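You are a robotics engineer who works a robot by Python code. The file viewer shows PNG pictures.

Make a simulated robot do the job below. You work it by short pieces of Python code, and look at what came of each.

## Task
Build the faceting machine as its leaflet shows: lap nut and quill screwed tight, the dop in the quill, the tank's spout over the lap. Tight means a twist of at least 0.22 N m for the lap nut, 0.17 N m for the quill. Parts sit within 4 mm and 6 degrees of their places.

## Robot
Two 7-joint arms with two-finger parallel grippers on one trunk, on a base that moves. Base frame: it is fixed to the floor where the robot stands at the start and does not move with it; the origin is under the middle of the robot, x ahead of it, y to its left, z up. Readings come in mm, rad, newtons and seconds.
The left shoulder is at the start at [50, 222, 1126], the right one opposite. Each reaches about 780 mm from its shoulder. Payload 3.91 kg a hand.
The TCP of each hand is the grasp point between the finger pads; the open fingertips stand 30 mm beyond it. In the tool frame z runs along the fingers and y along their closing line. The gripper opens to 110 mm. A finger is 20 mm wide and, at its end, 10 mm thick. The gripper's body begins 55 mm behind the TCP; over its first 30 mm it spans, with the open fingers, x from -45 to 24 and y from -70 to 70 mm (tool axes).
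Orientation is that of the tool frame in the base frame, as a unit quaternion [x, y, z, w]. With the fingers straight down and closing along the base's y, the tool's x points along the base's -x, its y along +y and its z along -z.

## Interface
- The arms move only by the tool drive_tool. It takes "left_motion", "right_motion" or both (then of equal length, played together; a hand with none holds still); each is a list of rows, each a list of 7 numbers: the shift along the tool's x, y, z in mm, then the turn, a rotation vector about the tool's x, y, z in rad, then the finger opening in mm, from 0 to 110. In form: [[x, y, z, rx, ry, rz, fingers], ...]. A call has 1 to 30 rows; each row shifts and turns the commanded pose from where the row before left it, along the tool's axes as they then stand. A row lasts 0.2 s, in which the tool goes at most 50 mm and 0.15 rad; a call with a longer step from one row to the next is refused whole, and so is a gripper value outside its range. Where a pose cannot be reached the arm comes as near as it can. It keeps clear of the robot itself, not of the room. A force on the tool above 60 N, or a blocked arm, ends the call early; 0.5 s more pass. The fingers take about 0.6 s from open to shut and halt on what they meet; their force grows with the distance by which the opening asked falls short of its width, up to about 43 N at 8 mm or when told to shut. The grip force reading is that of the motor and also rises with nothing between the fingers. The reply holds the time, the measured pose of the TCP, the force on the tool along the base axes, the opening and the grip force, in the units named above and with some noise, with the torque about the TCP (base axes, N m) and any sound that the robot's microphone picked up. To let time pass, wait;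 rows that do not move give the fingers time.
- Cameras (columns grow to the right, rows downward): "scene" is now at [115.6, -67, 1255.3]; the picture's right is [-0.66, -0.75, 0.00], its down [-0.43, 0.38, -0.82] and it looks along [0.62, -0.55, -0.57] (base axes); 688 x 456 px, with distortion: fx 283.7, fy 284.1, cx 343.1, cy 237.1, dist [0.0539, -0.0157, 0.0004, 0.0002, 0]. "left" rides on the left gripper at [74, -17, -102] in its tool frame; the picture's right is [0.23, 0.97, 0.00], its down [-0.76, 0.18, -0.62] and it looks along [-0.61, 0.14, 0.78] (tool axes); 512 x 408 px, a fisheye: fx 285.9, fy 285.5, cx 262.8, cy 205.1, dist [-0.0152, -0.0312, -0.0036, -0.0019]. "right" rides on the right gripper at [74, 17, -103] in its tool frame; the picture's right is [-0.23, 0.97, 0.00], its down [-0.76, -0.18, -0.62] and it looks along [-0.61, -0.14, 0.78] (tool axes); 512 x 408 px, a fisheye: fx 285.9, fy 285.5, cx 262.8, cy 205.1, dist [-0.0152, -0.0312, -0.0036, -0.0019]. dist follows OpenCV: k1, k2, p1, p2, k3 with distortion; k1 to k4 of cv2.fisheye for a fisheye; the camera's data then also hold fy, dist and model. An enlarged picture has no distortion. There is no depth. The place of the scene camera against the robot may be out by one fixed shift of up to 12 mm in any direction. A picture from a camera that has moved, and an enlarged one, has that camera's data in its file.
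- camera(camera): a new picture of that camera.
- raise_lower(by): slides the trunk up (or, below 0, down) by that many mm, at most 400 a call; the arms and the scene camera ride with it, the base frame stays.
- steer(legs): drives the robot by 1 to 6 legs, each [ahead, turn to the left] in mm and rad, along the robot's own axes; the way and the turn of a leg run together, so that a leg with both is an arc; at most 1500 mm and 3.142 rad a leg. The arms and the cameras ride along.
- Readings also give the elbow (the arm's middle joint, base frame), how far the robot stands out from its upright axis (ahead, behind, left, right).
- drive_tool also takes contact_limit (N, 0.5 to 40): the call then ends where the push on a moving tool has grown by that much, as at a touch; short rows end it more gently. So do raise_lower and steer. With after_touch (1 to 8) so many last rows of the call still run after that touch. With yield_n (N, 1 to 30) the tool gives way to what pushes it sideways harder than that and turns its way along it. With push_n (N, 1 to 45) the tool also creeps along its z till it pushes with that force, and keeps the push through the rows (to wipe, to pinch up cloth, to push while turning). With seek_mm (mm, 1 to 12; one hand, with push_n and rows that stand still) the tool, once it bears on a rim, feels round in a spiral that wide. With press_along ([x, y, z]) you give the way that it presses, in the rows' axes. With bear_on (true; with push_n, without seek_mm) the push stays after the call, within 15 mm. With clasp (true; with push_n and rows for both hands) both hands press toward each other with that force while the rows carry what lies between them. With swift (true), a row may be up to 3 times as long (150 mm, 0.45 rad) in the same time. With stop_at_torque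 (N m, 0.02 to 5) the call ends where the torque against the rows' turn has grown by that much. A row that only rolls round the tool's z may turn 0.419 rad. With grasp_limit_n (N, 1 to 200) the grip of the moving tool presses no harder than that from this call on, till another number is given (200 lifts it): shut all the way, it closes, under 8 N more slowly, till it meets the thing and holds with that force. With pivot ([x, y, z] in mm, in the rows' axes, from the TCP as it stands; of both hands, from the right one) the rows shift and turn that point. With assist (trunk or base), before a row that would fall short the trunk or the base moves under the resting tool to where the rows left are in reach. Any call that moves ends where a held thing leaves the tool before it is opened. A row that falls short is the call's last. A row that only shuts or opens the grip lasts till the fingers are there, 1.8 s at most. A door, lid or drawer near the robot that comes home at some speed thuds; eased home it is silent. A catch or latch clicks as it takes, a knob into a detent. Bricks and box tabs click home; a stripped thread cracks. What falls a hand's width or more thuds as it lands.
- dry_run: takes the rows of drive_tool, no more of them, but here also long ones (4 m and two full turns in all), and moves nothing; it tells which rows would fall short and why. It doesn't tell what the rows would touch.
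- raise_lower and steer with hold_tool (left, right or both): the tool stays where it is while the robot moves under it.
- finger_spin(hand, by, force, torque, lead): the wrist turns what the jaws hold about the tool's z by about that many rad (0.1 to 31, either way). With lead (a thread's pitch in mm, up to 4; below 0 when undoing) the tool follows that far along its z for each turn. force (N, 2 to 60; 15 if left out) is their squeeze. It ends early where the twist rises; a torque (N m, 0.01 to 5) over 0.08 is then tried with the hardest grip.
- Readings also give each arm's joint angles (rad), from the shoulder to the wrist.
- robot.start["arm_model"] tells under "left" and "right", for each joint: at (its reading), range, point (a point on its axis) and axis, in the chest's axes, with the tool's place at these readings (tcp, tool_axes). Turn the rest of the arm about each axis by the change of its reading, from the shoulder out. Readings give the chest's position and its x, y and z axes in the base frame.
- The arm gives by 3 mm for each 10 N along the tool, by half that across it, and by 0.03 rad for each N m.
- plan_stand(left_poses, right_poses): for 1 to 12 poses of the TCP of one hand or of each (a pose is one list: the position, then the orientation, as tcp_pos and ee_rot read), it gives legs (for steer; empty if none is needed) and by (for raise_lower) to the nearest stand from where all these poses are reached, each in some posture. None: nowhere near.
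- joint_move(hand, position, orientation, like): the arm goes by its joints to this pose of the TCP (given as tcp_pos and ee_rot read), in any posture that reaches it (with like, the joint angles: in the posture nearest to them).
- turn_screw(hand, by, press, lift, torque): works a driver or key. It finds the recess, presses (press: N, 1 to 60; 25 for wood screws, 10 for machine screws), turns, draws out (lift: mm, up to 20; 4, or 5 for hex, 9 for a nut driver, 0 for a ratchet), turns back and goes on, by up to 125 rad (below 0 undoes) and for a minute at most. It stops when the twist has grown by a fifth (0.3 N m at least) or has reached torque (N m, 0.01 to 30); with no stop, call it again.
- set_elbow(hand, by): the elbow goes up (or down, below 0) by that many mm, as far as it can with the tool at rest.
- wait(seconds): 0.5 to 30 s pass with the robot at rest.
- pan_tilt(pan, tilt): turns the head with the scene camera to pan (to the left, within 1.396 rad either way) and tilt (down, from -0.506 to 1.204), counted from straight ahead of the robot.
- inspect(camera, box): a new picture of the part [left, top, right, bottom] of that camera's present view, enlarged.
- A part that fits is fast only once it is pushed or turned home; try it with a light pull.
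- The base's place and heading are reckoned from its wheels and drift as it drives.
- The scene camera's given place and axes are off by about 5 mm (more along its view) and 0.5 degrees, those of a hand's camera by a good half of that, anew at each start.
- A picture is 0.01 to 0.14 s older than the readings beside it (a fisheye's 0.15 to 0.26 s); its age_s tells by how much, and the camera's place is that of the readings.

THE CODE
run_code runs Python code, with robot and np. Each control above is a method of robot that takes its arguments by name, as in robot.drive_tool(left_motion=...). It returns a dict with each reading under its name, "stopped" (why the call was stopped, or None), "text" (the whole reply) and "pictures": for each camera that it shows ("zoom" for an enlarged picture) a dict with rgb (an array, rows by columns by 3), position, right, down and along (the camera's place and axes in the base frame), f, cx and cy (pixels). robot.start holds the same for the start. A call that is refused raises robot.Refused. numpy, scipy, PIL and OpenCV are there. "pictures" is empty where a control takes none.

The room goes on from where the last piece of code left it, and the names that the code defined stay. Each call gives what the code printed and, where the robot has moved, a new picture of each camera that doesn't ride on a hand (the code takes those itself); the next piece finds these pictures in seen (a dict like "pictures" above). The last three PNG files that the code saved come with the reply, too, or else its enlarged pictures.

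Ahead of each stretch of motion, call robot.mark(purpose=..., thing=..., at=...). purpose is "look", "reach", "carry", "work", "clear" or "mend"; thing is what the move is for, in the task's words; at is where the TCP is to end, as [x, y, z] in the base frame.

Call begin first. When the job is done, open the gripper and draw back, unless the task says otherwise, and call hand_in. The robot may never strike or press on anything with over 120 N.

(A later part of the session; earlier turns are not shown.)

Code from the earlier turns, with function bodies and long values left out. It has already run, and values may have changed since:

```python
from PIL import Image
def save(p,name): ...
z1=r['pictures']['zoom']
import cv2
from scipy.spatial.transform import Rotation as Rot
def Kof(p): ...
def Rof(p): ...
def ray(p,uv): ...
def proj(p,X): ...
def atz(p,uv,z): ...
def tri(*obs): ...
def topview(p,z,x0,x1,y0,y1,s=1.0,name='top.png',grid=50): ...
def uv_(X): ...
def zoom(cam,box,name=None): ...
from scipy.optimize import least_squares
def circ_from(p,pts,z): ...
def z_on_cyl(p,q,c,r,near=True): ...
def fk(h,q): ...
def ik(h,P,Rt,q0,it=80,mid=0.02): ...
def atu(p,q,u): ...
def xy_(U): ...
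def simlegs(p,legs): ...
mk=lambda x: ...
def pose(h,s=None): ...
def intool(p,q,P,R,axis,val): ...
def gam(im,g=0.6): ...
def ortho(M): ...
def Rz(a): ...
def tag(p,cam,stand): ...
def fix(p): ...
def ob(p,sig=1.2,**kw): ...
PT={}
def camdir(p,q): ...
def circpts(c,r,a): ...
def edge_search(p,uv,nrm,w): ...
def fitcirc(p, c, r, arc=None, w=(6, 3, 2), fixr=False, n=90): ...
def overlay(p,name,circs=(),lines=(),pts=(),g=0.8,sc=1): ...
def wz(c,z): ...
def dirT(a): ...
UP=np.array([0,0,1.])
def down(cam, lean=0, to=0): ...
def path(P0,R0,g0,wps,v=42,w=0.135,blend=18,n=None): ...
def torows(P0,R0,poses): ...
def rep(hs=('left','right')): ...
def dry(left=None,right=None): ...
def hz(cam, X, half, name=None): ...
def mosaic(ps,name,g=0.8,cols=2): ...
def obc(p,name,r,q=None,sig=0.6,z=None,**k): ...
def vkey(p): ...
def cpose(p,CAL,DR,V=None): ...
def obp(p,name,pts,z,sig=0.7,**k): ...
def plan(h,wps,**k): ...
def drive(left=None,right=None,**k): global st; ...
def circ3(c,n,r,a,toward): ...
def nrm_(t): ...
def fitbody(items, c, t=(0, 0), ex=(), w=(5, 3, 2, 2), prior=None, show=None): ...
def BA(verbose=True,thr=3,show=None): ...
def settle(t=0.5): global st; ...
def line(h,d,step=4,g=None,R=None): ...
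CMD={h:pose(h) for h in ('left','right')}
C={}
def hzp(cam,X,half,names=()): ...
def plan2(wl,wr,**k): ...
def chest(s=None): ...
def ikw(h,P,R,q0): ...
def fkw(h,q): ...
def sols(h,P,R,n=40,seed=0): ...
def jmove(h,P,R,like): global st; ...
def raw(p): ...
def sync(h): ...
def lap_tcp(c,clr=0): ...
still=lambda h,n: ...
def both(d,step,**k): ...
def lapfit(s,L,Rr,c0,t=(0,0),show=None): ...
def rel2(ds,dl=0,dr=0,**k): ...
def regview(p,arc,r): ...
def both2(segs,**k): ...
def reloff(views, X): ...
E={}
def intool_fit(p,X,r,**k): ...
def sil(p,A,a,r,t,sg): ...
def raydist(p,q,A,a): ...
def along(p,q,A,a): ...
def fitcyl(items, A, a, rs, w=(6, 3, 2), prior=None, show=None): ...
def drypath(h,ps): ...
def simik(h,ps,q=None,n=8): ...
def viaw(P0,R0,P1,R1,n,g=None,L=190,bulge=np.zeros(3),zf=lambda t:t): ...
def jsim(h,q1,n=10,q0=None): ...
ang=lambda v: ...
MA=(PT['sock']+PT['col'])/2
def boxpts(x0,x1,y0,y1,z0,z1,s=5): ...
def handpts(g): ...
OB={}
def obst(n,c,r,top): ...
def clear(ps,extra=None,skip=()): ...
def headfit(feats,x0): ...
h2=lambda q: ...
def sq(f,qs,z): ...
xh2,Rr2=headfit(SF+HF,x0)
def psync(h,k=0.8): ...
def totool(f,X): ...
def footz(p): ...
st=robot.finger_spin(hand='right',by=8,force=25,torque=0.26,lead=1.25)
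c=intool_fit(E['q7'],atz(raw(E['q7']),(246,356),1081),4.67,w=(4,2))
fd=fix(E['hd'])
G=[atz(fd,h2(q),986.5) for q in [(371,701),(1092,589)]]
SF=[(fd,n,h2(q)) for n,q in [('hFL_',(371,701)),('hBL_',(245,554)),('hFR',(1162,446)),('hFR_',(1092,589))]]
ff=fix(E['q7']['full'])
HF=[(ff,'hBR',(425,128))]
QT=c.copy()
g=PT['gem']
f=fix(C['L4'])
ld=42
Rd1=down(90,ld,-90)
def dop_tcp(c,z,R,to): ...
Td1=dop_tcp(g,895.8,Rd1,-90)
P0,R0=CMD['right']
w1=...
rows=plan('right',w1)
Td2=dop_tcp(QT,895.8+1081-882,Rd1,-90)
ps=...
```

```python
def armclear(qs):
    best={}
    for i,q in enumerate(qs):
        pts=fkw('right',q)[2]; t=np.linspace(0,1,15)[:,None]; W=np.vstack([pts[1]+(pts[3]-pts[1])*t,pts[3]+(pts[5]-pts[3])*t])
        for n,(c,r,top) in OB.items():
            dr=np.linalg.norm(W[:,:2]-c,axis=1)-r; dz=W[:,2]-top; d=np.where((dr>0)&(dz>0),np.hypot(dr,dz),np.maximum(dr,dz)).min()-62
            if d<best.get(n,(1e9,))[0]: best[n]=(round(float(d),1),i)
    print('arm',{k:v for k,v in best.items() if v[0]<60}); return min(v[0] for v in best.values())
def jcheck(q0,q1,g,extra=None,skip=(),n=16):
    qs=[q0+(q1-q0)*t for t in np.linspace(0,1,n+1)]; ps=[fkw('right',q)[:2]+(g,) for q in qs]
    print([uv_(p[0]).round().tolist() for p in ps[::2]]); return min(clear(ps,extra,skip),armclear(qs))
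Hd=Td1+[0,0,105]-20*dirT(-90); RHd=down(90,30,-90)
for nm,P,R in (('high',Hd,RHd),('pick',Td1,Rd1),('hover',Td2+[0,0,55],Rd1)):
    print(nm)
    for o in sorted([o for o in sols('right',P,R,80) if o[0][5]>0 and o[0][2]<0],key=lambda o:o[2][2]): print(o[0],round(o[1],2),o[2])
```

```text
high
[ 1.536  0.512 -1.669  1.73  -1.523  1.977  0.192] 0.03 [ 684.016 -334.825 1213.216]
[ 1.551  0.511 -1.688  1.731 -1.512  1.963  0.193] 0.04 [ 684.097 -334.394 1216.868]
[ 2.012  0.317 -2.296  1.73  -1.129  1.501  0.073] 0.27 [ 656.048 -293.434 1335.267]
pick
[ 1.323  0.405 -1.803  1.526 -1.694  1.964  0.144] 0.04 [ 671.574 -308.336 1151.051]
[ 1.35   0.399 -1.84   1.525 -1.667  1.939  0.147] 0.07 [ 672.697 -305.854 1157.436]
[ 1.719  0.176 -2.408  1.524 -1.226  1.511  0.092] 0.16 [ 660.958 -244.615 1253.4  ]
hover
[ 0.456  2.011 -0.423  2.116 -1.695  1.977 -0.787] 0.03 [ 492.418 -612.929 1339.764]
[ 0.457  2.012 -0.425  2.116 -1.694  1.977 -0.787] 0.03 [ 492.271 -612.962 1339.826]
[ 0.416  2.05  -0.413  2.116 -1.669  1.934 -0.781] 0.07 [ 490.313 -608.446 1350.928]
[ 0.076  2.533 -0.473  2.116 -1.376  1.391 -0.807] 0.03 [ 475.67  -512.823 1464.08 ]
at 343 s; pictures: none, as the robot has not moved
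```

```python
t1_,t2_=148,55
Rd1=down(t1_+180,ld,t1_); Td1=dop_tcp(g,895.8,Rd1,t1_)
Rd2=down(t2_+180,ld,t2_); Td2=dop_tcp(QT,895.8+1081-882,Rd2,t2_)
Hd=Td1+[0,0,110]-20*dirT(t1_); RHd=down(t1_+180,32,t1_)
for nm,P,R in (('high',Hd,RHd),('pick',Td1,Rd1),('hover',Td2+[0,0,55],Rd2)):
    print(nm)
    for o in sorted([o for o in sols('right',P,R,60) if o[0][5]>0 and o[0][2]<0 and o[2][2]>1100],key=lambda o:o[2][2]): print(o[0],round(o[1],2),o[2])
wl=[(P0+[0,0,55],R0,26,22),(xy_([700,-440,1140]),down(5,8,t1_),26,35)]
qb=simik('right',[(x[0],x[1]) for x in wl]); clear(path(P0,R0,26,wl))
qd,e=ikw('right',Hd,RHd,[1.5,1.2,-1.6,1.9,-1.0,1.1,1.4]); print(qd,e); jcheck(qb,qd,26)
w2=[(Td1+[0,0,45],Rd1,0,18),(Td2+[0,0,75]+xy_([-10,110,0]),down(t2_+195,ld,t2_+15),0),(Td2+[0,0,60],Rd2,0,30),(Td2+[0,0,33],Rd2,0,14)]
_c=CMD['right']; CMD['right']=(Hd,RHd); simik('right',[(Td1,Rd1)]+[(x[0],x[1]) for x in w2]+[(Td2,Rd2)],qd); CMD['right']=_c
dopT=(np.array([wz(g,z) for z in range(858,928,3)])-Td1)@Rd1
clear(path(Td1,Rd1,7,[x[:2]+(7,)+x[3:] for x in w2]),dopT,skip=['dop']); clear([(Td2+[0,0,30],Rd2,7),(Td2,Rd2,7),(Td2,Rd2,24)]);
```

```text
high
[ 0.777  0.971 -0.649  1.775 -1.377  1.778  1.777] 0.23 [ 624.612 -496.905 1108.712]
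[ 0.918  1.05  -0.86   1.775 -1.293  1.669  1.751] 0.34 [ 630.319 -507.271 1136.805]
[ 2.104  0.999 -2.426  1.775 -0.74   1.146  1.429] 0.14 [ 643.776 -490.94  1298.941]
[ 2.119  0.99  -2.449  1.775 -0.726  1.138  1.419] 0.12 [ 643.698 -489.341 1301.971]
[ 2.157  0.963 -2.51   1.775 -0.685  1.114  1.389] 0.06 [ 643.395 -484.505 1310.499]
pick
[ 0.907  1.024 -1.231  1.593 -1.16   1.359  1.463] 0.65 [ 629.516 -500.623 1124.443]
[ 1.189  1.045 -1.622  1.593 -0.997  1.227  1.389] 0.78 [ 644.521 -495.363 1161.505]
[ 1.553  0.983 -2.136  1.593 -0.739  1.069  1.242] 0.43 [ 661.211 -475.192 1210.643]
[ 1.645  0.945 -2.276  1.593 -0.647  1.026  1.183] 0.29 [ 665.347 -465.812 1225.291]
[ 1.759  0.873 -2.468  1.593 -0.491  0.97   1.079] 0.1 [ 670.538 -448.49  1246.629]
hover
[ 1.763  2.311 -1.325  1.788 -1.028  1.523  2.27 ] 0.26 [ 344.878 -652.563 1193.575]
[ 1.209  2.423 -1.279  1.787 -0.637  1.21   1.982] 0.14 [ 323.334 -639.094 1304.594]
[ 1.186  2.428 -1.279  1.787 -0.617  1.199  1.965] 0.14 [ 323.537 -637.669 1309.576]
[ 1.047  2.46  -1.282  1.787 -0.487  1.139  1.86 ] 0.11 [ 326.981 -627.755 1338.924]
[ 1.036  2.462 -1.282  1.788 -0.476  1.135  1.851] 0.1 [ 327.429 -626.885 1341.178]
[ 0.898  2.494 -1.293  1.788 -0.332  1.089  1.73 ] 0.07 [ 334.837 -614.312 1369.489]
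[ 0.746  2.528 -1.309  1.787 -0.162  1.057  1.586] 0.04 [ 347.763 -597.984 1398.502]
[ 0.746  2.529 -1.309  1.787 -0.161  1.058  1.586] 0.04 [ 347.66  -597.88  1398.621]
[ 0.722  2.533 -1.312  1.787 -0.133  1.054  1.562] 0.03 [ 350.219 -595.135 1402.874]
[ 0.709  2.536 -1.314  1.787 -0.119  1.053  1.55 ] 0.03 [ 351.664 -593.697 1405.051]
[ 0.709  2.536 -1.314  1.786 -0.119  1.054  1.55 ] 0.03 [ 351.671 -593.693 1405.057]
[ 0.707  2.536 -1.314  1.786 -0.117  1.053  1.548] 0.03 [ 351.982 -593.514 1405.351]
[ 0.706  2.536 -1.314  1.786 -0.115  1.053  1.547] 0.03 [ 352.159 -593.412 1405.517]
[ 0.628  2.293 -0.859  1.86  -1.047  1.347  0.025] 0.0 elbow [ 419. -610. 1382.] wrist [ 697. -557. 1327.]
[ 0.362  2.181 -0.472  1.941 -0.919  1.404  0.469] 0.0 elbow [ 476. -595. 1383.] wrist [ 722. -454. 1328.]
clear {'mast': (20.4, 0), 'bush': (23.9, 0), 'hstud': (21.4, 0), 'gear': (33.0, 0), 'quill': (4.0, 1), 'knob': (19.1, 0)}
[ 1.553  1.143 -1.686  1.777 -1.043  1.383  1.631] 0.0012764529298448036
[[700.0, -440.0, 1140.0], [700.0, -437.0, 1112.0], [701.0, -421.0, 1084.0], [701.0, -393.0, 1060.0], [701.0, -357.0, 1041.0], [700.0, -317.0, 1028.0], [696.0, -276.0, 1022.0], [691.0, -239.0, 1020.0], [688.0, -207.0, 1021.0]]
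clear {}
arm {'mast': (59.7, 12)}
[ 1.277  1.041 -1.743  1.595 -0.945  1.188  1.362] 0.002 elbow [ 649. -492. 1173.] wrist [ 778. -264. 1053.]
[ 1.364  1.09  -1.716  1.671 -0.932  1.256  1.443] 0.0 elbow [ 646. -503. 1190.] wrist [ 779. -264. 1098.]
[ 1.608  2.222 -1.223  2.018 -0.875  1.423  2.323] 0.0 elbow [ 368. -657. 1225.] wrist [ 629. -584. 1327.]
[ 1.614  2.333 -1.287  1.783 -0.938  1.447  2.219] 0.002 elbow [ 336. -653. 1222.] wrist [ 609. -679. 1312.]
[ 1.642  2.353 -1.38   1.805 -0.962  1.393  2.178] 0.0 elbow [ 331. -652. 1214.] wrist [ 609. -679. 1285.]
[ 1.674  2.373 -1.493  1.822 -0.992  1.327  2.126] 0.0 elbow [ 326. -650. 1205.] wrist [ 609. -679. 1252.]
clear {'mast': (22.4, 18), 'pan': (39.4, 2), 'quill': (8.5, 18)}
clear {'mast': (-0.5, 1), 'quill': (1.1, 1)}
at 343 s; pictures: none, as the robot has not moved
```

```python
t2_=36; Rd2=down(t2_+180,ld,t2_); Td2=dop_tcp(QT,895.8+1081-882,Rd2,t2_)
w2=[(Td1+[0,0,45],Rd1,0,18),(Td2+[0,0,75]+xy_([15,110,0]),down(t2_+205,ld,t2_+25),0),(Td2+[0,0,60],Rd2,0,30),(Td2+[0,0,33],Rd2,0,14)]
_c=CMD['right']; CMD['right']=(Hd,RHd); simik('right',[(Td1,Rd1)]+[(x[0],x[1]) for x in w2]+[(Td2,Rd2)],qd); CMD['right']=_c
assert clear([(Td2+[0,0,30],Rd2,7),(Td2,Rd2,7),(Td2,Rd2,18)],skip=['quill'])>7
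robot.mark(purpose='clear',thing='quill',at=list(wl[-1][0]))
rows=plan('right',wl); r=dry(right=rows); assert 'every row' in r['text']; drive(right=rows)
assert jcheck(np.array(st['right_joint angles']),qd,26)>25
robot.mark(purpose='reach',thing='dop',at=list(Td1))
jmove('right',Hd,RHd,qd)
w1=[(Td1+[0,0,8]-20*dirT(t1_),Rd1,24,28)]; assert clear(path(*CMD['right'],26,w1))>6
rows=plan('right',w1); r=dry(right=rows); assert 'every row' in r['text']; drive(right=rows); settle(); print('elbow',uv_(st['right_elbow']))
E['d1']=hz('right',wz(g,895),75,'z1.png'); E['d1s']=hz('scene',wz(g,895),57,'z2.png')
```

```text
[ 1.277  1.041 -1.743  1.595 -0.945  1.188  1.362] 0.002 elbow [ 649. -492. 1173.] wrist [ 778. -264. 1053.]
[ 1.364  1.09  -1.716  1.671 -0.932  1.256  1.443] 0.0 elbow [ 646. -503. 1190.] wrist [ 779. -264. 1098.]
[ 1.588  2.206 -1.212  2.047 -0.959  1.317  2.49 ] 0.0 elbow [ 373. -657. 1229.] wrist [ 631. -571. 1327.]
[ 1.59   2.462 -1.268  1.99  -1.068  1.236  2.573] 0.002 elbow [ 298. -644. 1226.] wrist [ 574. -645. 1312.]
[ 1.618  2.481 -1.365  2.014 -1.104  1.179  2.541] 0.0 elbow [ 294. -642. 1218.] wrist [ 575. -644. 1285.]
[ 1.65   2.5   -1.482  2.031 -1.15   1.11   2.5  ] 0.0 elbow [ 289. -640. 1208.] wrist [ 575. -644. 1252.]
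clear {'mast': (10.2, 1)}
DRY 8 every row is in reach
err [-0.863 -0.679 -1.7  ] [-0.005 -0.002  0.005]
right P [ 463.  -685.1 1138.3] uv [ 699.484 -440.969 1138.3  ] z [-0.115  0.069 -0.991] cam 5.5 F [0.3, 0.4, 0.5] M [0.01, 0.01, 0.01] gap 25.5 0.1 q [0.367, 2.187, -0.482, 1.946, -0.922, 1.4, 0.463]
t 345.5 chest [135.3, -269.0, 1224.5] | stops so far: 1
[[699.0, -442.0, 1139.0], [699.0, -439.0, 1111.0], [700.0, -422.0, 1083.0], [701.0, -394.0, 1059.0], [701.0, -358.0, 1040.0], [699.0, -317.0, 1028.0], [696.0, -277.0, 1021.0], [691.0, -239.0, 1020.0], [688.0, -207.0, 1021.0]]
clear {}
arm {'mast': (59.7, 12)}
right P [ 546.6 -464.5 1021.6] uv [ 687.279 -205.375 1021.6  ] z [-0.45   0.279 -0.848] cam -32.0 F [0.3, -0.1, -0.1] M [0.02, 0.0, 0.01] gap 25.5 0.0 q [1.518, 1.145, -1.639, 1.777, -1.056, 1.401, 1.641]
t 348.4 chest [135.3, -268.9, 1224.9] | stops so far: 1
clear {'dop': (9.6, 4)}
DRY 6 every row is in reach
err [-0.16  -0.965  0.797] [0.    0.004 0.004]
right P [ 546.2 -467.3  920.2] uv [ 688.039 -208.1    920.2  ] z [-0.572  0.351 -0.742] cam -31.9 F [-0.3, 0.2, 0.1] M [0.0, 0.03, 0.01] gap 25.5 0.1 q [1.25, 1.056, -1.669, 1.543, -0.951, 1.271, 1.337]
t 350.0 chest [135.3, -269.0, 1224.9] | stops so far: 1
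elbow [ 646.18  -498.142 1169.4  ]
at 350 s; pictures: scene, z1.png, z2.png
```

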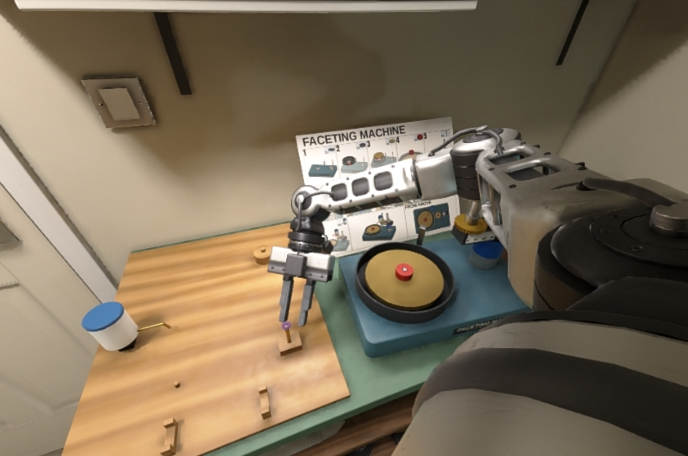

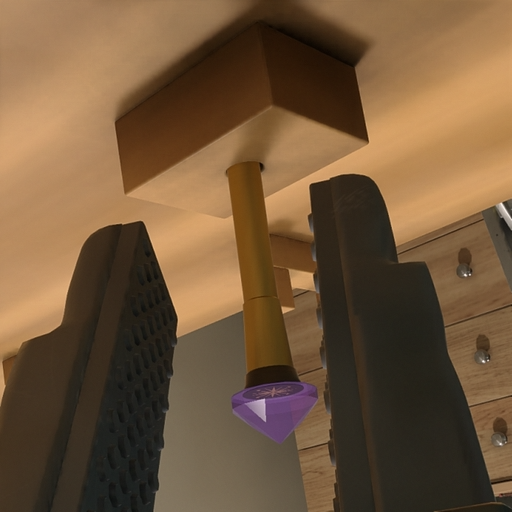

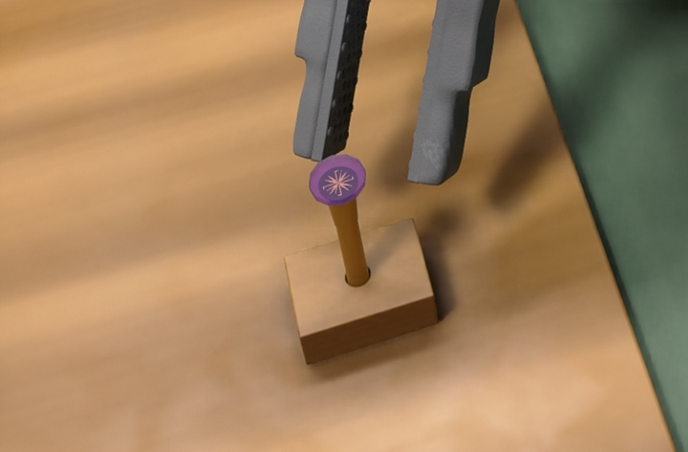

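```python
fh=fix(E['d1']); fs=fix(E['d1s'])
G1,e1=tri((fh,(275,398)),(fs,(337.5,180))); G0,e0=tri((fh,(245,168)),(fs,(357,277))); print(uv_(G1),e1,uv_(G0),e0)
da=(G1-G0)/np.linalg.norm(G1-G0); print('lean',np.degrees(uv_(da)[:2]))
print([(round(G0[2]+along(fh,q,G0,da),1),round(raydist(fh,q,G0,da),1)) for q in [(243,301),(277,297),(247,374),(294,368),(280,443),(228,175),(261,170),(231,401),(318,391)]])
Gd=G0+da*(898-G0[2]); o,d=ray(fh,(260,297)); Gh=o+d*((Gd-o)@d); print(uv_(Gd),uv_(Gh))
psync('right',0.7); Td1=dop_tcp(Gh,895.8+(Gh[2]-898),Rd1,t1_)
robot.mark(purpose='reach',thing='dop',at=list(Td1))
drive(right=plan('right',[(Td1-8*dirT(t1_),Rd1,20,8),(Td1,Rd1,18,8)])); settle()
E['d2']=hz('right',wz(g,897),65,'z1.png'); E['d2s']=hz('scene',wz(g,895),57,'z2.png')
```

```text
[ 652.874 -185.413  919.381] [0.6, 0.6] [ 650.32  -185.209  873.451] [0.5, 0.5]
lean [ 3.181 -0.254]
[(np.float64(900.5), np.float64(4.1)), (np.float64(900.6), np.float64(2.3)), (np.float64(914.6), np.float64(5.1)), (np.float64(914.6), np.float64(3.7)), (np.float64(928.1), np.float64(0.7)), (np.float64(874.7), np.float64(3.9)), (np.float64(874.6), np.float64(2.6)), (np.float64(919.3), np.float64(8.6)), (np.float64(919.5), np.float64(7.4))]
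[ 651.683 -185.318  897.962] [ 651.844 -184.271  899.853]
err [ 0.321  1.081 -0.756] [-0.001  0.003  0.001]
right P [ 534.8 -447.2  912.5] uv [ 669.517 -194.284  912.5  ] z [-0.57   0.352 -0.742] cam -32.1 F [-0.5, 0.4, 1.0] M [0.01, -0.01, 0.0] gap 18.5 0.1 q [1.232, 1.044, -1.677, 1.602, -0.976, 1.21, 1.386]
t 351.9 chest [135.3, -268.9, 1224.9] | stops so far: 1
at 352 s; pictures: scene, z1.png, z2.png
```

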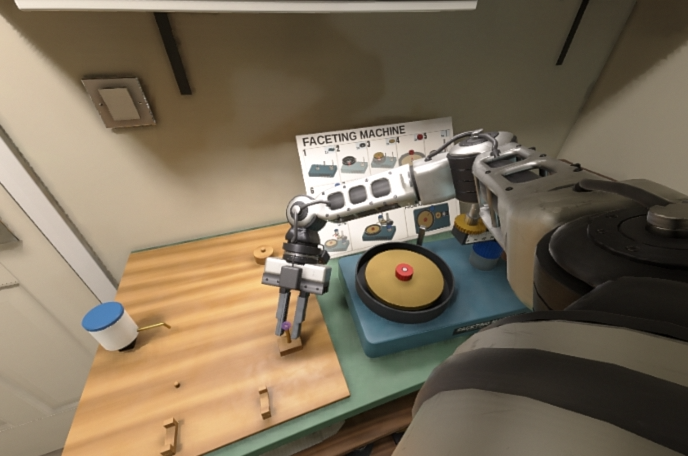

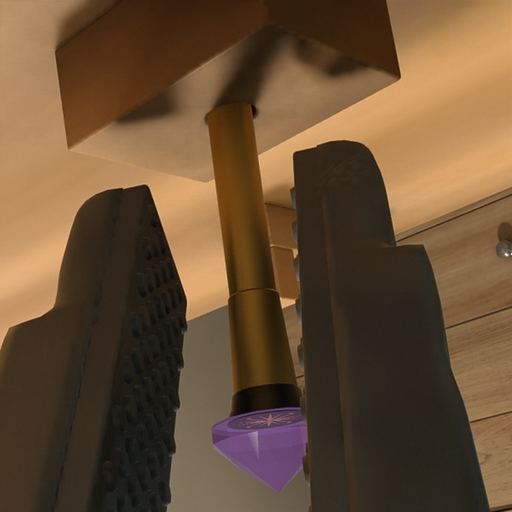

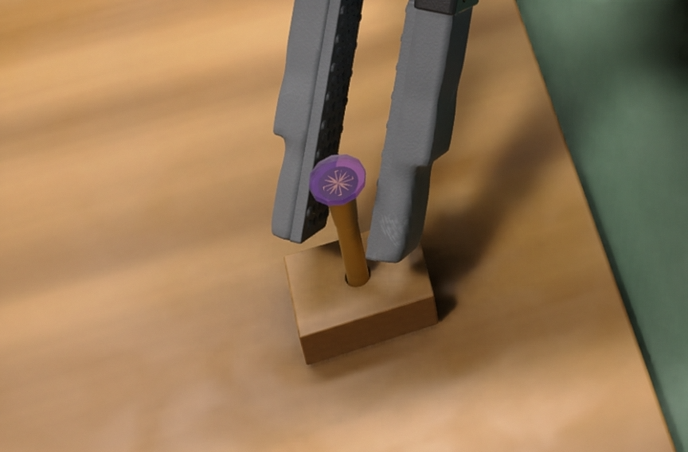

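```python
fh=fix(E['d2']); fs=fix(E['d2s'])
def onray(f,q,X): o,d=ray(f,q); return o+d*((X-o)@d)
G1,e1=tri((fh,(263,427)),(fs,(337.5,180))); G0,e0=tri((fh,(231,111)),(fs,(357,277))); print(uv_(G1),e1,uv_(G0),e0)
T1=totool(fh,onray(fh,(263,427),G1)); T0=totool(fh,onray(fh,(231,111),G0)); Tc_=totool(fh,onray(fh,(252,293),G0+0.58*(G1-G0))); print(T1,T0,Tc_)
assert abs(Tc_[1])<3 and T1[0]<-16
drive(right=[[0,float(Tc_[1]),0,0,0,0,14],[0,0,0,0,0,0,0]],grasp_limit_n=16); settle(); rep(['right'])
E['d3']=hz('right',wz(g,897),65,'z1.png'); E['d3s']=hz('scene',wz(g,895),57,'z2.png')
```

```text
[ 654.27  -184.847  918.355] [1.4, 1.4] [ 650.868 -184.849  873.065] [0.9, 0.9]
[-16.936  -0.35    7.591] [11.353  1.77  43.409] [-5.632  0.821 22.337]
err [1.199 0.743 0.244] [-0.001  0.003  0.001]
right P [ 535.  -448.   913.5] uv [ 670.022 -194.936  913.5  ] z [-0.57   0.352 -0.742] cam -32.1 F [-0.4, -1.4, -0.4] M [-0.04, 0.03, -0.02] gap 6.2 20.8 q [1.232, 1.045, -1.677, 1.604, -0.976, 1.211, 1.386]
t 353.3 chest [135.2, -269.0, 1224.9] | stops so far: 1
right P [ 535.  -448.   913.5] uv [ 670.022 -194.936  913.5  ] z [-0.57   0.352 -0.742] cam -32.1 F [-1.2, -0.6, 0.5] M [-0.04, 0.03, 0.02] gap 6.2 20.2 q [1.232, 1.045, -1.677, 1.604, -0.976, 1.211, 1.386]
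t 353.8 chest [135.2, -268.9, 1224.9] | stops so far: 1
at 354 s; pictures: scene, z1.png, z2.png
```

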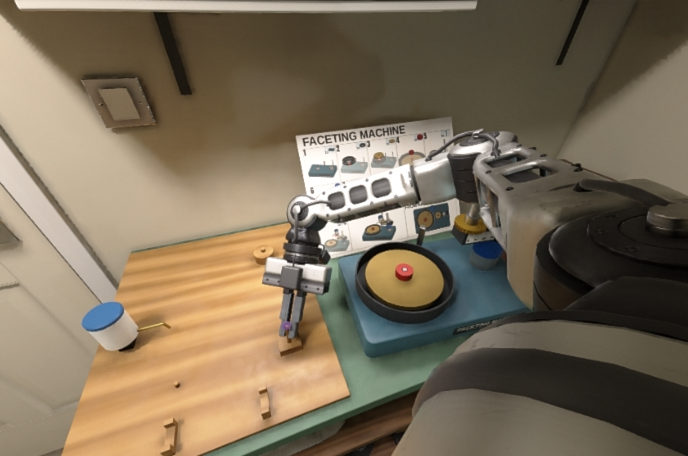

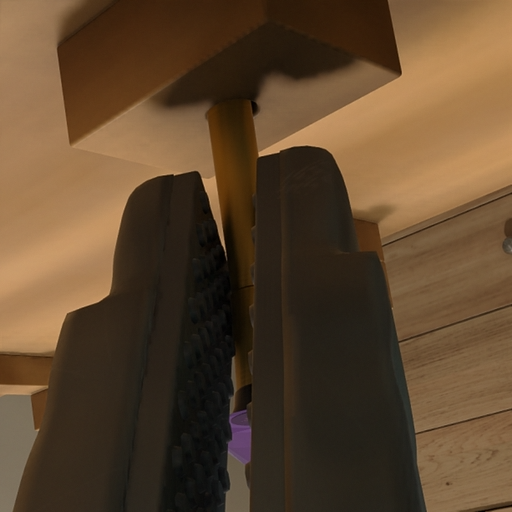

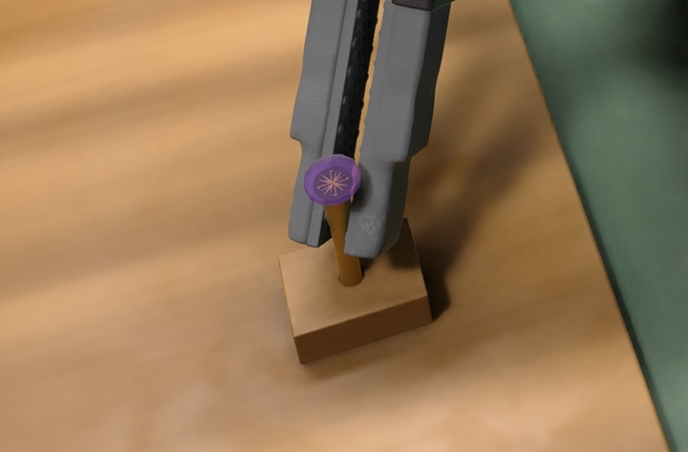

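```python
aT=(T0-T1)/np.linalg.norm(T0-T1); aT=aT*0.85+0.15*(Rd1.T@-UP); aT/=np.linalg.norm(aT); tipT=Tc_*[1,0,1]+41*aT
def align(R,aT):
    a=R@aT; w=np.cross(a,-UP); return Rot.from_rotvec(w/np.linalg.norm(w)*np.arccos(-a[2])).as_matrix()@R
Rd3=align(Rd2,aT); Hq=wz(QT,1089)-Rd3@tipT
P0,R0=CMD['right']
w2=[(P0-45*(R0@aT),R0,0,16),(Hq+[0,0,48]+xy_([15,110,0]),down(t2_+205,ld-3,t2_+25),0),(Hq+[0,0,28],Rd3,0,30),(Hq,Rd3,0,14)]
dopT=np.array([tipT-aT*s for s in range(0,70,3)])
c_=clear(path(P0,R0,7,[x[:2]+(7,)+x[3:] for x in w2]),dopT,skip=['dop']); rows=plan('right',w2); r=dry(right=rows); assert 'every row' in r['text'] and c_>5
robot.mark(purpose='carry',thing='dop',at=list(Hq-[0,0,31]))
drive(right=rows); settle(); rep(['right']); print('elbow',uv_(st['right_elbow']))
E['d4']=hz('right',wz(QT,1100),62,'z1.png'); E['d4s']=hz('scene',wz(QT,1110),57,'z2.png')
```

```text
clear {'mast': (25.0, 20), 'quill': (7.5, 20)}
DRY 22 every row is in reach
err [ 1.025  0.347 -0.351] [-0.002  0.001 -0.003]
right P [ 394.4 -792.7 1143.5] uv [ 679.964 -567.075 1143.5  ] z [ 0.526  0.341 -0.779] cam -142.2 F [-0.1, 0.0, -0.4] M [0.02, 0.04, 0.02] gap 6.2 20.2 q [1.58, 2.464, -1.335, 2.035, -1.154, 1.183, 2.58]
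t 358.7 chest [135.3, -269.0, 1224.4] | stops so far: 1
right P [ 394.4 -792.8 1143.2] uv [ 680.004 -567.166 1143.2  ] z [ 0.526  0.341 -0.779] cam -142.2 F [-0.3, 0.2, 0.1] M [0.02, 0.01, 0.0] gap 6.2 20.5 q [1.578, 2.464, -1.335, 2.035, -1.155, 1.183, 2.58]
t 359.2 chest [135.3, -268.9, 1224.4] | stops so far: 1
elbow [ 297.569 -641.926 1224.   ]
at 359 s; pictures: scene, z1.png, z2.png
```

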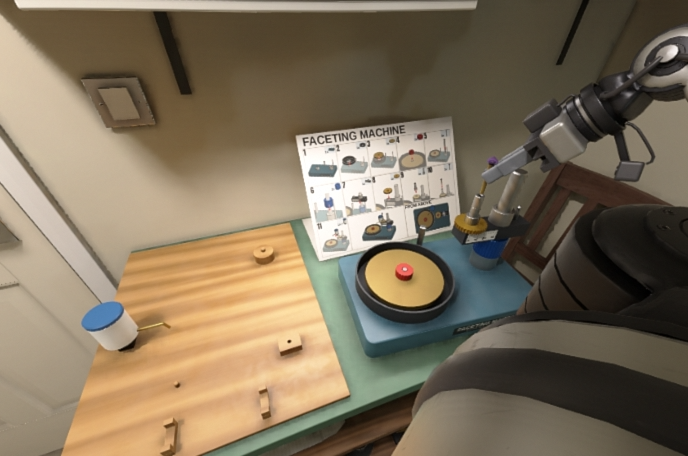

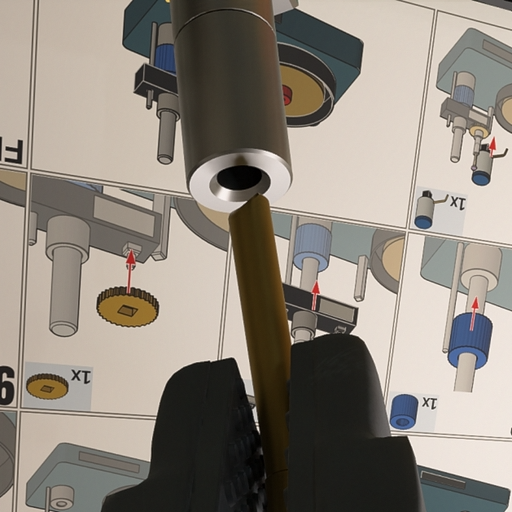

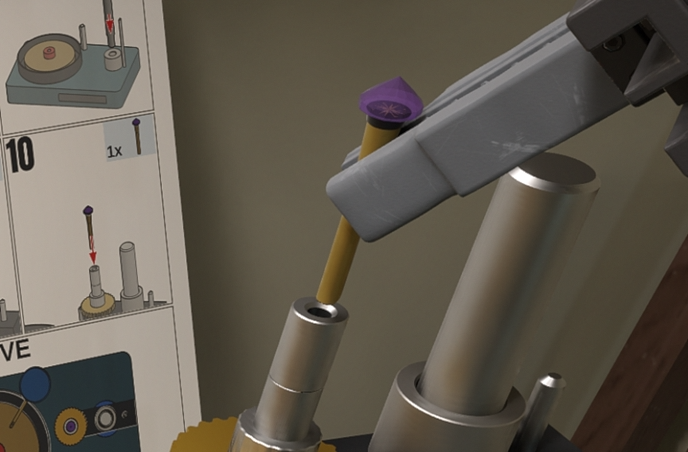

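```python
E['d4b']=hz('right',wz(QT,1087),28); Image.fromarray(cv2.resize(gam(E['d4b']['rgb'],0.6),None,fx=1.6,fy=1.6,interpolation=cv2.INTER_CUBIC)).save('z1.png')
fh=fix(E['d4']); fs=fix(E['d4s'])
Q,e=tri((fh,(240,182)),(fs,(320,310))); print('quill top',uv_(Q),e)
for f,q in ((fh,(240,182)),(fs,(320,310))):
    c,r,e=fitcirc(f,atz(f,q,Q[2]),4.7,w=(3,2)); print(r,e,proj(f,c)); f['position']=f['position']+Q-onray(f,proj(f,c)[0],Q)
cl=[(fh,(231,230)),(fh,(272,222)),(fh,(247,345)),(fh,(290,335)),(fs,(319,287)),(fs,(341,293)),(fs,(339,225)),(fs,(358,243))]
s=least_squares(lambda x:[raydist(p,q,Q+[x[0],x[1],0],nrm_(x[2:4]))-x[4] for p,q in cl]+[raydist(fs,(392,104),Q+[x[0],x[1],0],nrm_(x[2:4]))],[0,0,0,0,3.15]); print(s.x,s.fun)
A_,a_,r_=fitcyl([(fh,10,25,0),(fs,10,22,0)],Q+[s.x[0],s.x[1],0],nrm_(s.x[2:4]),[s.x[4]],w=(2.5,2))
print('dop at mouth',uv_(A_-Q),'lean',np.degrees(uv_(a_)[:2]),'girdle',along(fs,(392,104),A_,a_),raydist(fs,(392,104),A_,a_),'tip',along(fs,(327.5,296),A_,a_),along(fh,(248,207),A_,a_))
Aq,aq,rq=fitcyl([(fh,-22,-3,0),(fs,-35,-3,0)],Q,UP,[8],w=(4,2)); print('quill lean',np.degrees(uv_(aq)[:2]),uv_(Aq-Q))
```

```text
quill top [ 696.027 -558.56  1082.508] [0.6, 0.6]
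4.6250231363522705 0.14608018173194748 [[239.577 183.757]]
4.563702286522826 0.15507925355709154 [[320.521 309.354]]
[-1.085  0.771 -0.003  0.039  3.113] [-0.033 -0.033  0.049  0.049 -0.049 -0.02   0.04  -0.004  0.014]
cyl [ 694.85  -558.431 1082.515] [-0.017  0.042  0.999] [3.177] med 0.1648085710266687
dop at mouth [-1.177  0.129  0.007] lean [-0.946  2.427] girdle 65.74260883214298 0.46322544378925123 tip 5.2479034103792195 4.631185518467964
cyl [ 696.139 -558.484 1082.508] [0.    0.003 1.   ] [8.028] med 0.1964134845020042
quill lean [0.027 0.179] [0.112 0.077 0.   ]
at 359 s; pictures: z1.png
```

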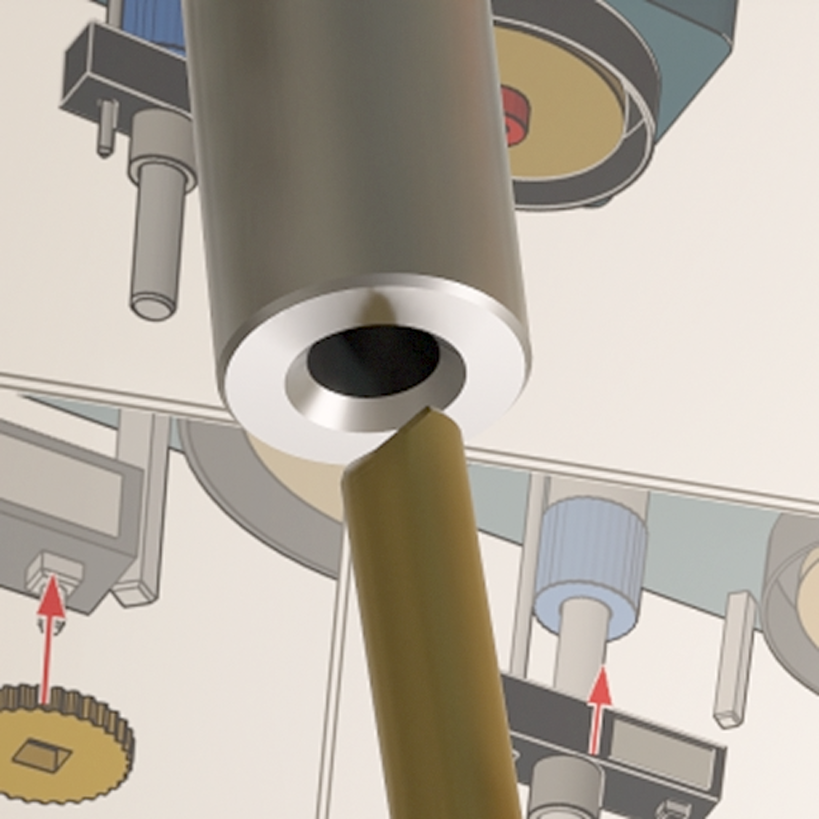

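```python
P0,R0=CMD['right']; Pm,Rm_=pose('right'); tipW=A_+5.2*a_
am=a_*0.6+nrm_(s.x[2:4])*0.4; w=np.cross(am,UP); dR=Rot.from_rotvec(w).as_matrix()
P1=P0+(tipW+dR@(Pm-tipW)-Pm)+wz(Q-tipW,-1.5); R1=dR@R0; print(uv_(P1-P0))
ps=[(P1,R1,0)]+[(P1-[0,0,d],R1,0) for d in np.r_[2,4,5.5,7,8.5,np.arange(10.5,31,2.)]]
drive(right=torows(P0,R0,ps),contact_limit=4); settle(); rep(['right']); print('depth',Pm[2]+(P1-P0)[2]+1.5-pose('right')[0][2]-5.2)
E['d5']=hz('right',wz(QT,1090),55,'z1.png'); E['d5s']=hz('scene',wz(QT,1095),57,'z2.png')
```

```text
[ 2.227 -2.526 -1.646]
right P [ 395.5 -796.2 1115.2] uv [ 682.379 -569.837 1115.2  ] z [ 0.512  0.375 -0.773] cam -144.0 F [0.0, 0.4, -0.4] M [-0.01, 0.01, -0.01] gap 6.2 20.1 q [1.611, 2.466, -1.44, 2.018, -1.159, 1.141, 2.539]
t 363.3 chest [137.1, -268.6, 1221.7] | stops so far: 1 | stopped in row 17 (right hand): the force on the tool changed by as much as was asked; the commanded pose now lies on the row's line, as far along as the tool got
right P [ 395.2 -796.7 1115.4] uv [ 682.305 -570.415 1115.4  ] z [ 0.512  0.375 -0.773] cam -144.0 F [0.9, -0.2, 1.0] M [-0.01, -0.01, -0.02] gap 6.2 20.0 q [1.611, 2.466, -1.44, 2.014, -1.155, 1.143, 2.536]
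t 363.8 chest [137.2, -268.6, 1221.8] | stops so far: 1
depth 22.45383643383757
at 364 s; pictures: scene, z1.png, z2.png
```

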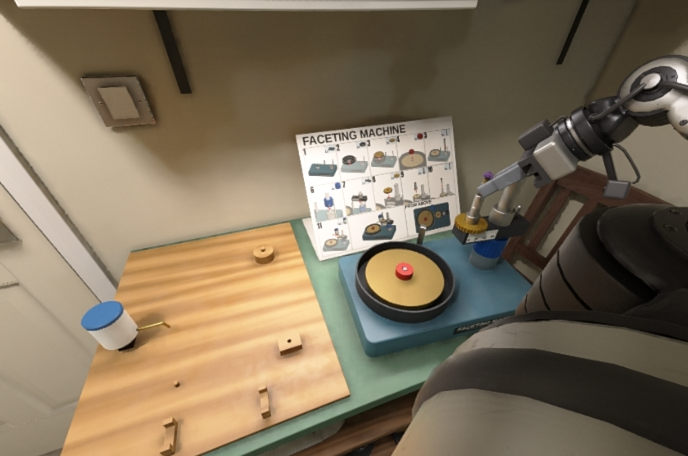

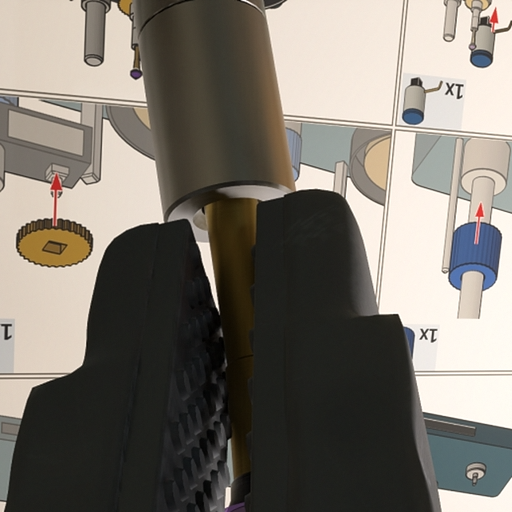

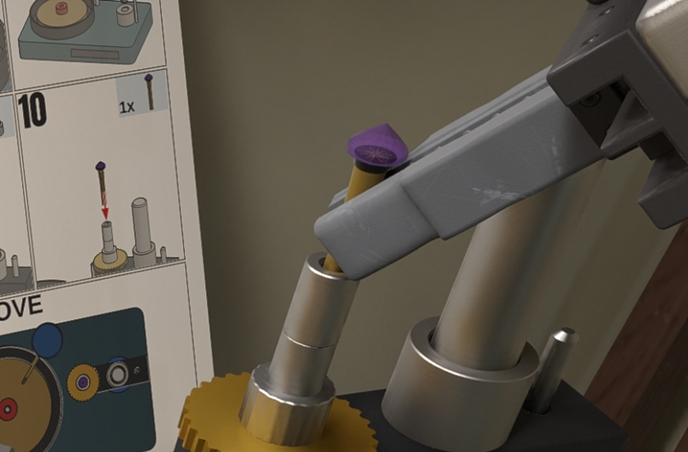

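```python
F={}
F['s']=hz('scene',xy_([750,70,905]),42,'a.png')
F['s2']=hz('scene',xy_([730,-540,1040]),60,'b.png')
save(F['s']['full'],'c.png')
```

```text
at 364 s; pictures: a.png, b.png, c.png
```

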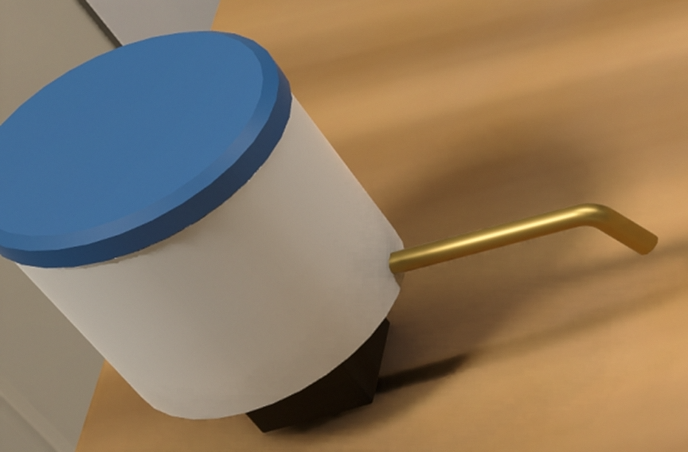

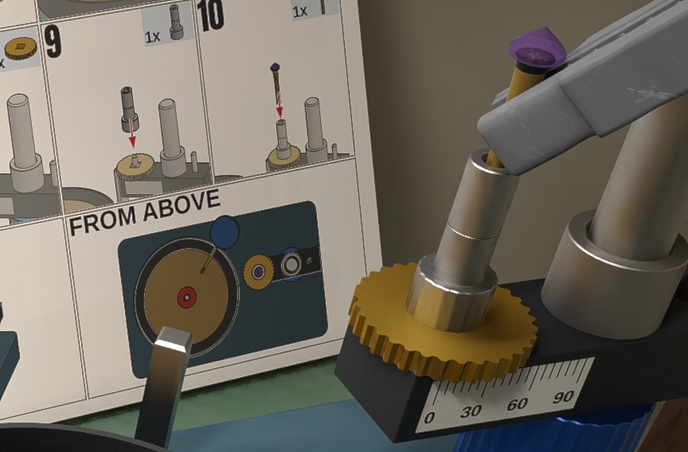

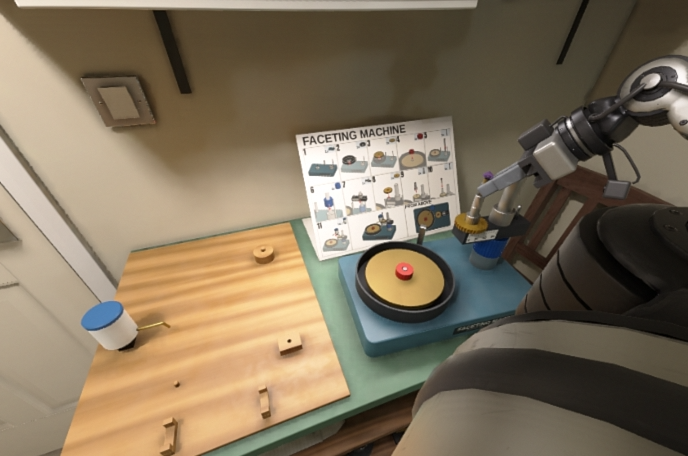

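```python
F['tk']=hz('scene',xy_([752,80,912]),52,'a.png')
ims=[gam(E[k]['rgb'],0.8) for k in ('tk1','tk1b','tk2')]
print([i.shape for i in ims],[uv_(fix(E[k])['position']) for k in ('tk1','tk1b','tk2')])
H=max(i.shape[0] for i in ims)
Image.fromarray(np.hstack([np.pad(i,((0,H-i.shape[0]),(0,0),(0,0))) for i in ims])).save('b.png')
F['L']=hz('left',xy_([752,80,912]),45)
ims=[gam(F['L']['rgb'],0.8),gam(F['L']['full']['rgb'],0.8)];H=max(i.shape[0] for i in ims)
Image.fromarray(np.hstack([np.pad(i,((0,H-i.shape[0]),(0,0),(0,0))) for i in ims])).save('c.png')
```

```text
[(512, 512, 3), (512, 512, 3), (512, 512, 3)] [array([ 694.013,  -84.612, 1068.458]), array([ 694.013,  -84.612, 1068.458]), array([ 595.822,   59.34 , 1059.032])]
at 364 s; pictures: a.png, b.png, c.png
```

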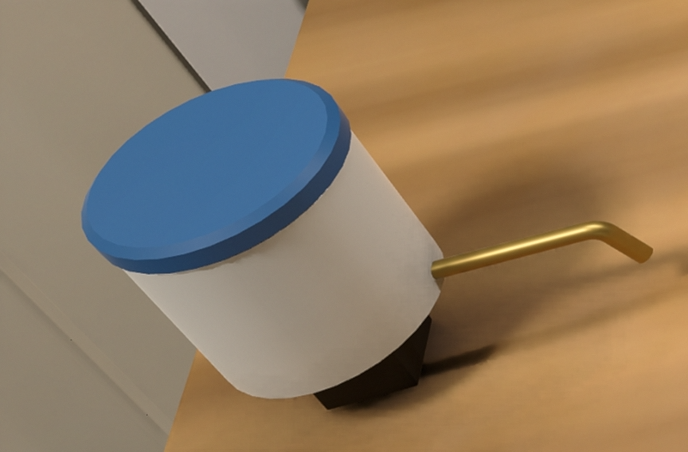

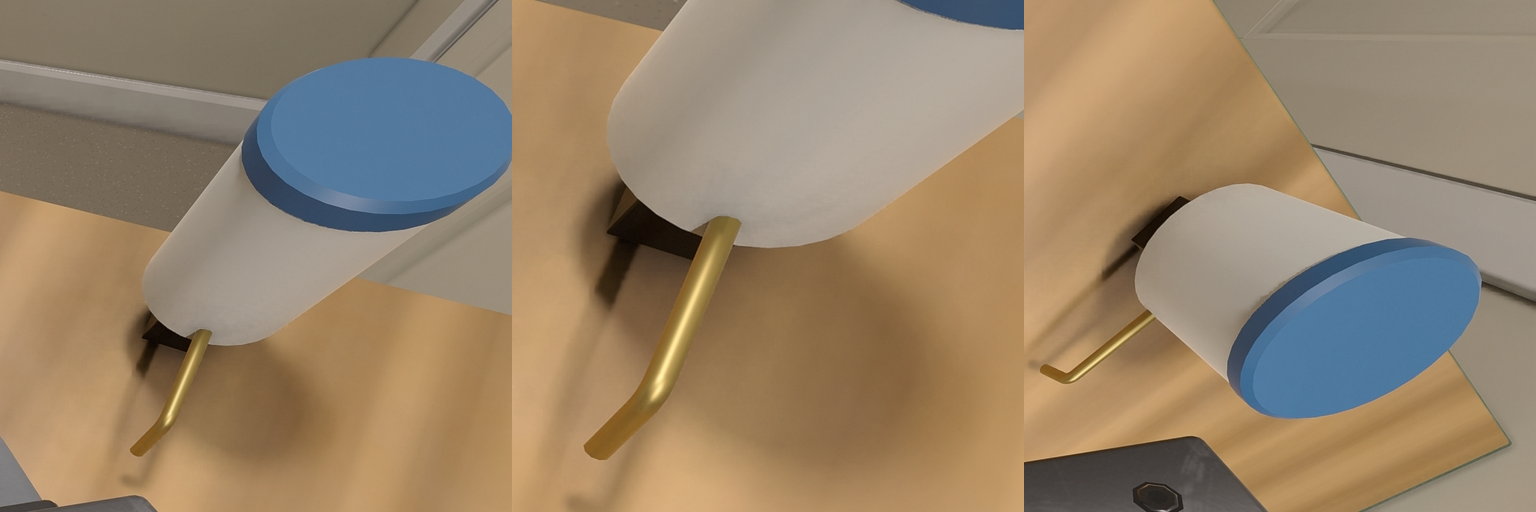

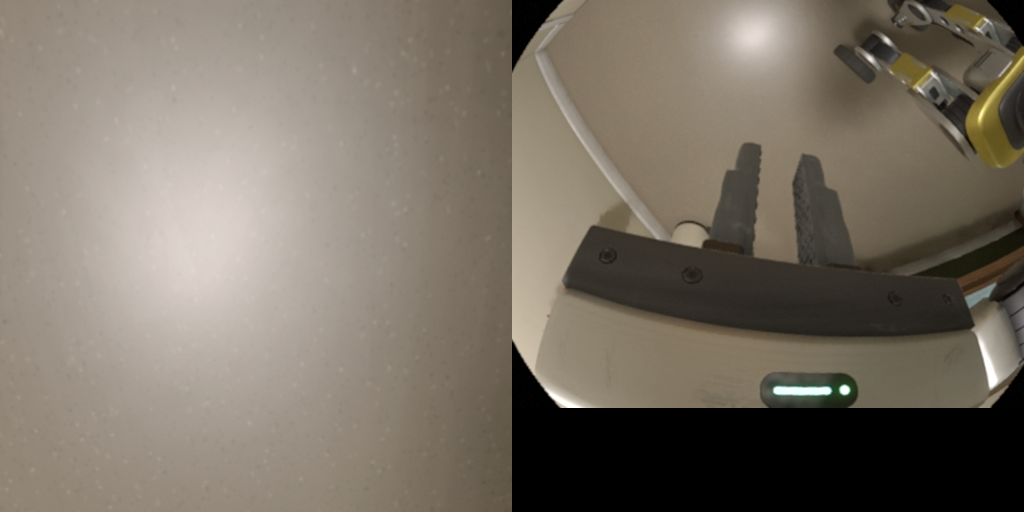

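```python
s_=fix(F['tk']); t1=fix(E['tk1']); t1b=fix(E['tk1b']); t2=fix(E['tk2'])
tip,e=tri((s_,(646,257)),(t1,(136,452)),(t1b,(596-512,453)),(t2,(1044-1024,369))); print('tip',uv_(tip),e)
bend,e=tri((s_,(601,229)),(t1,(168,422)),(t1b,(657-512,394)),(t2,(1068-1024,379))); print('bend',uv_(bend),e)
root,e=tri((s_,(436,270)),(t1,(204,333)),(t1b,(725-512,223))); print('root',uv_(root),e)
lid,e=tri((s_,(210,163)),(t1,(392,129)),(t2,(1367-1024,339))); print('lid',uv_(lid),e)
print(ang(bend-root),ang(tip-lid),ang(bend-lid))
for nm,p,pts in (('s',s_,[(89,220),(100,237),(135,247),(200,233),(270,190),(320,137),(326,110),(310,86),(270,80),(200,97),(130,145),(95,193)]),('t1',t1,[(271,125),(285,162),(330,191),(390,201),(450,194),(500,167),(505,112),(460,74),(390,58),(320,68),(282,95)]),('t2',t2,[(1253-1024,378),(1262-1024,405),(1300-1024,418),(1380-1024,397),(1450-1024,347),(1480-1024,295),(1465-1024,267),(1420-1024,260),(1340-1024,283),(1275-1024,333)])):
    for z in (lid[2]-3,lid[2],lid[2]+3):
        c,r,sd=circ_from(p,pts,z); print(nm,uv_(c),round(r,2),round(sd,2))
for q in [(327,409),(417,386)]: print(uv_(atz(s_,q,858)))
print(uv_(atz(t1b,(607-512,234),858)),uv_(atz(t1b,(692-512,260),858)),uv_(atz(t2,(1131-1024,240),858)),uv_(atz(t2,(1180-1024,197),858)))
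print(uv_(PT['post']),uv_(PT['stud']))
ims=[gam(C['R3']['rgb'],0.7)]
Image.fromarray(ims[0]).save('a.png'); print(uv_(fix(C['R3'])['position']))
F['post']=hz('scene',PT['post']-UP*25,24,'b.png')
F['leaf']=zoom('scene',[315,195,415,261],'c.png')
```

```text
tip [750.119  18.573 874.538] [1.1, 0.1, 0.4, 1.2]
bend [750.217  25.168 890.464] [1.2, 0.3, 0.3, 0.7]
root [749.15   65.449 889.58 ] [0.1, 0.1, 0.1]
lid [750.696  93.394 947.624] [1.2, 0.1, 1.3]
-88.48334495826734 -90.44221747290204 -90.40248725615584
s [753.54   94.873 944.624] 24.57 0.89
s [750.493  92.735 947.624] 24.39 0.88
s [747.446  90.596 950.624] 24.2 0.88
t1 [750.187  98.023 944.624] 25.72 0.27
t1 [748.826  93.599 947.624] 25.09 0.26
t1 [747.466  89.174 950.624] 24.47 0.26
t2 [758.063  92.421 944.624] 26.36 0.33
t2 [753.809  91.554 947.624] 25.67 0.32
t2 [749.554  90.686 950.624] 24.98 0.31
[737.647 101.907 858.   ]
[737.694  80.218 858.   ]
[738.194  79.596 858.   ] [756.02   80.197 858.   ] [740.285  79.338 858.   ] [740.163 101.068 858.   ]
[ 768.439 -509.956  973.553] [ 685.253 -425.234  948.438]
[ 486.656 -506.538 1229.47 ]
at 364 s; pictures: a.png, b.png, c.png
```

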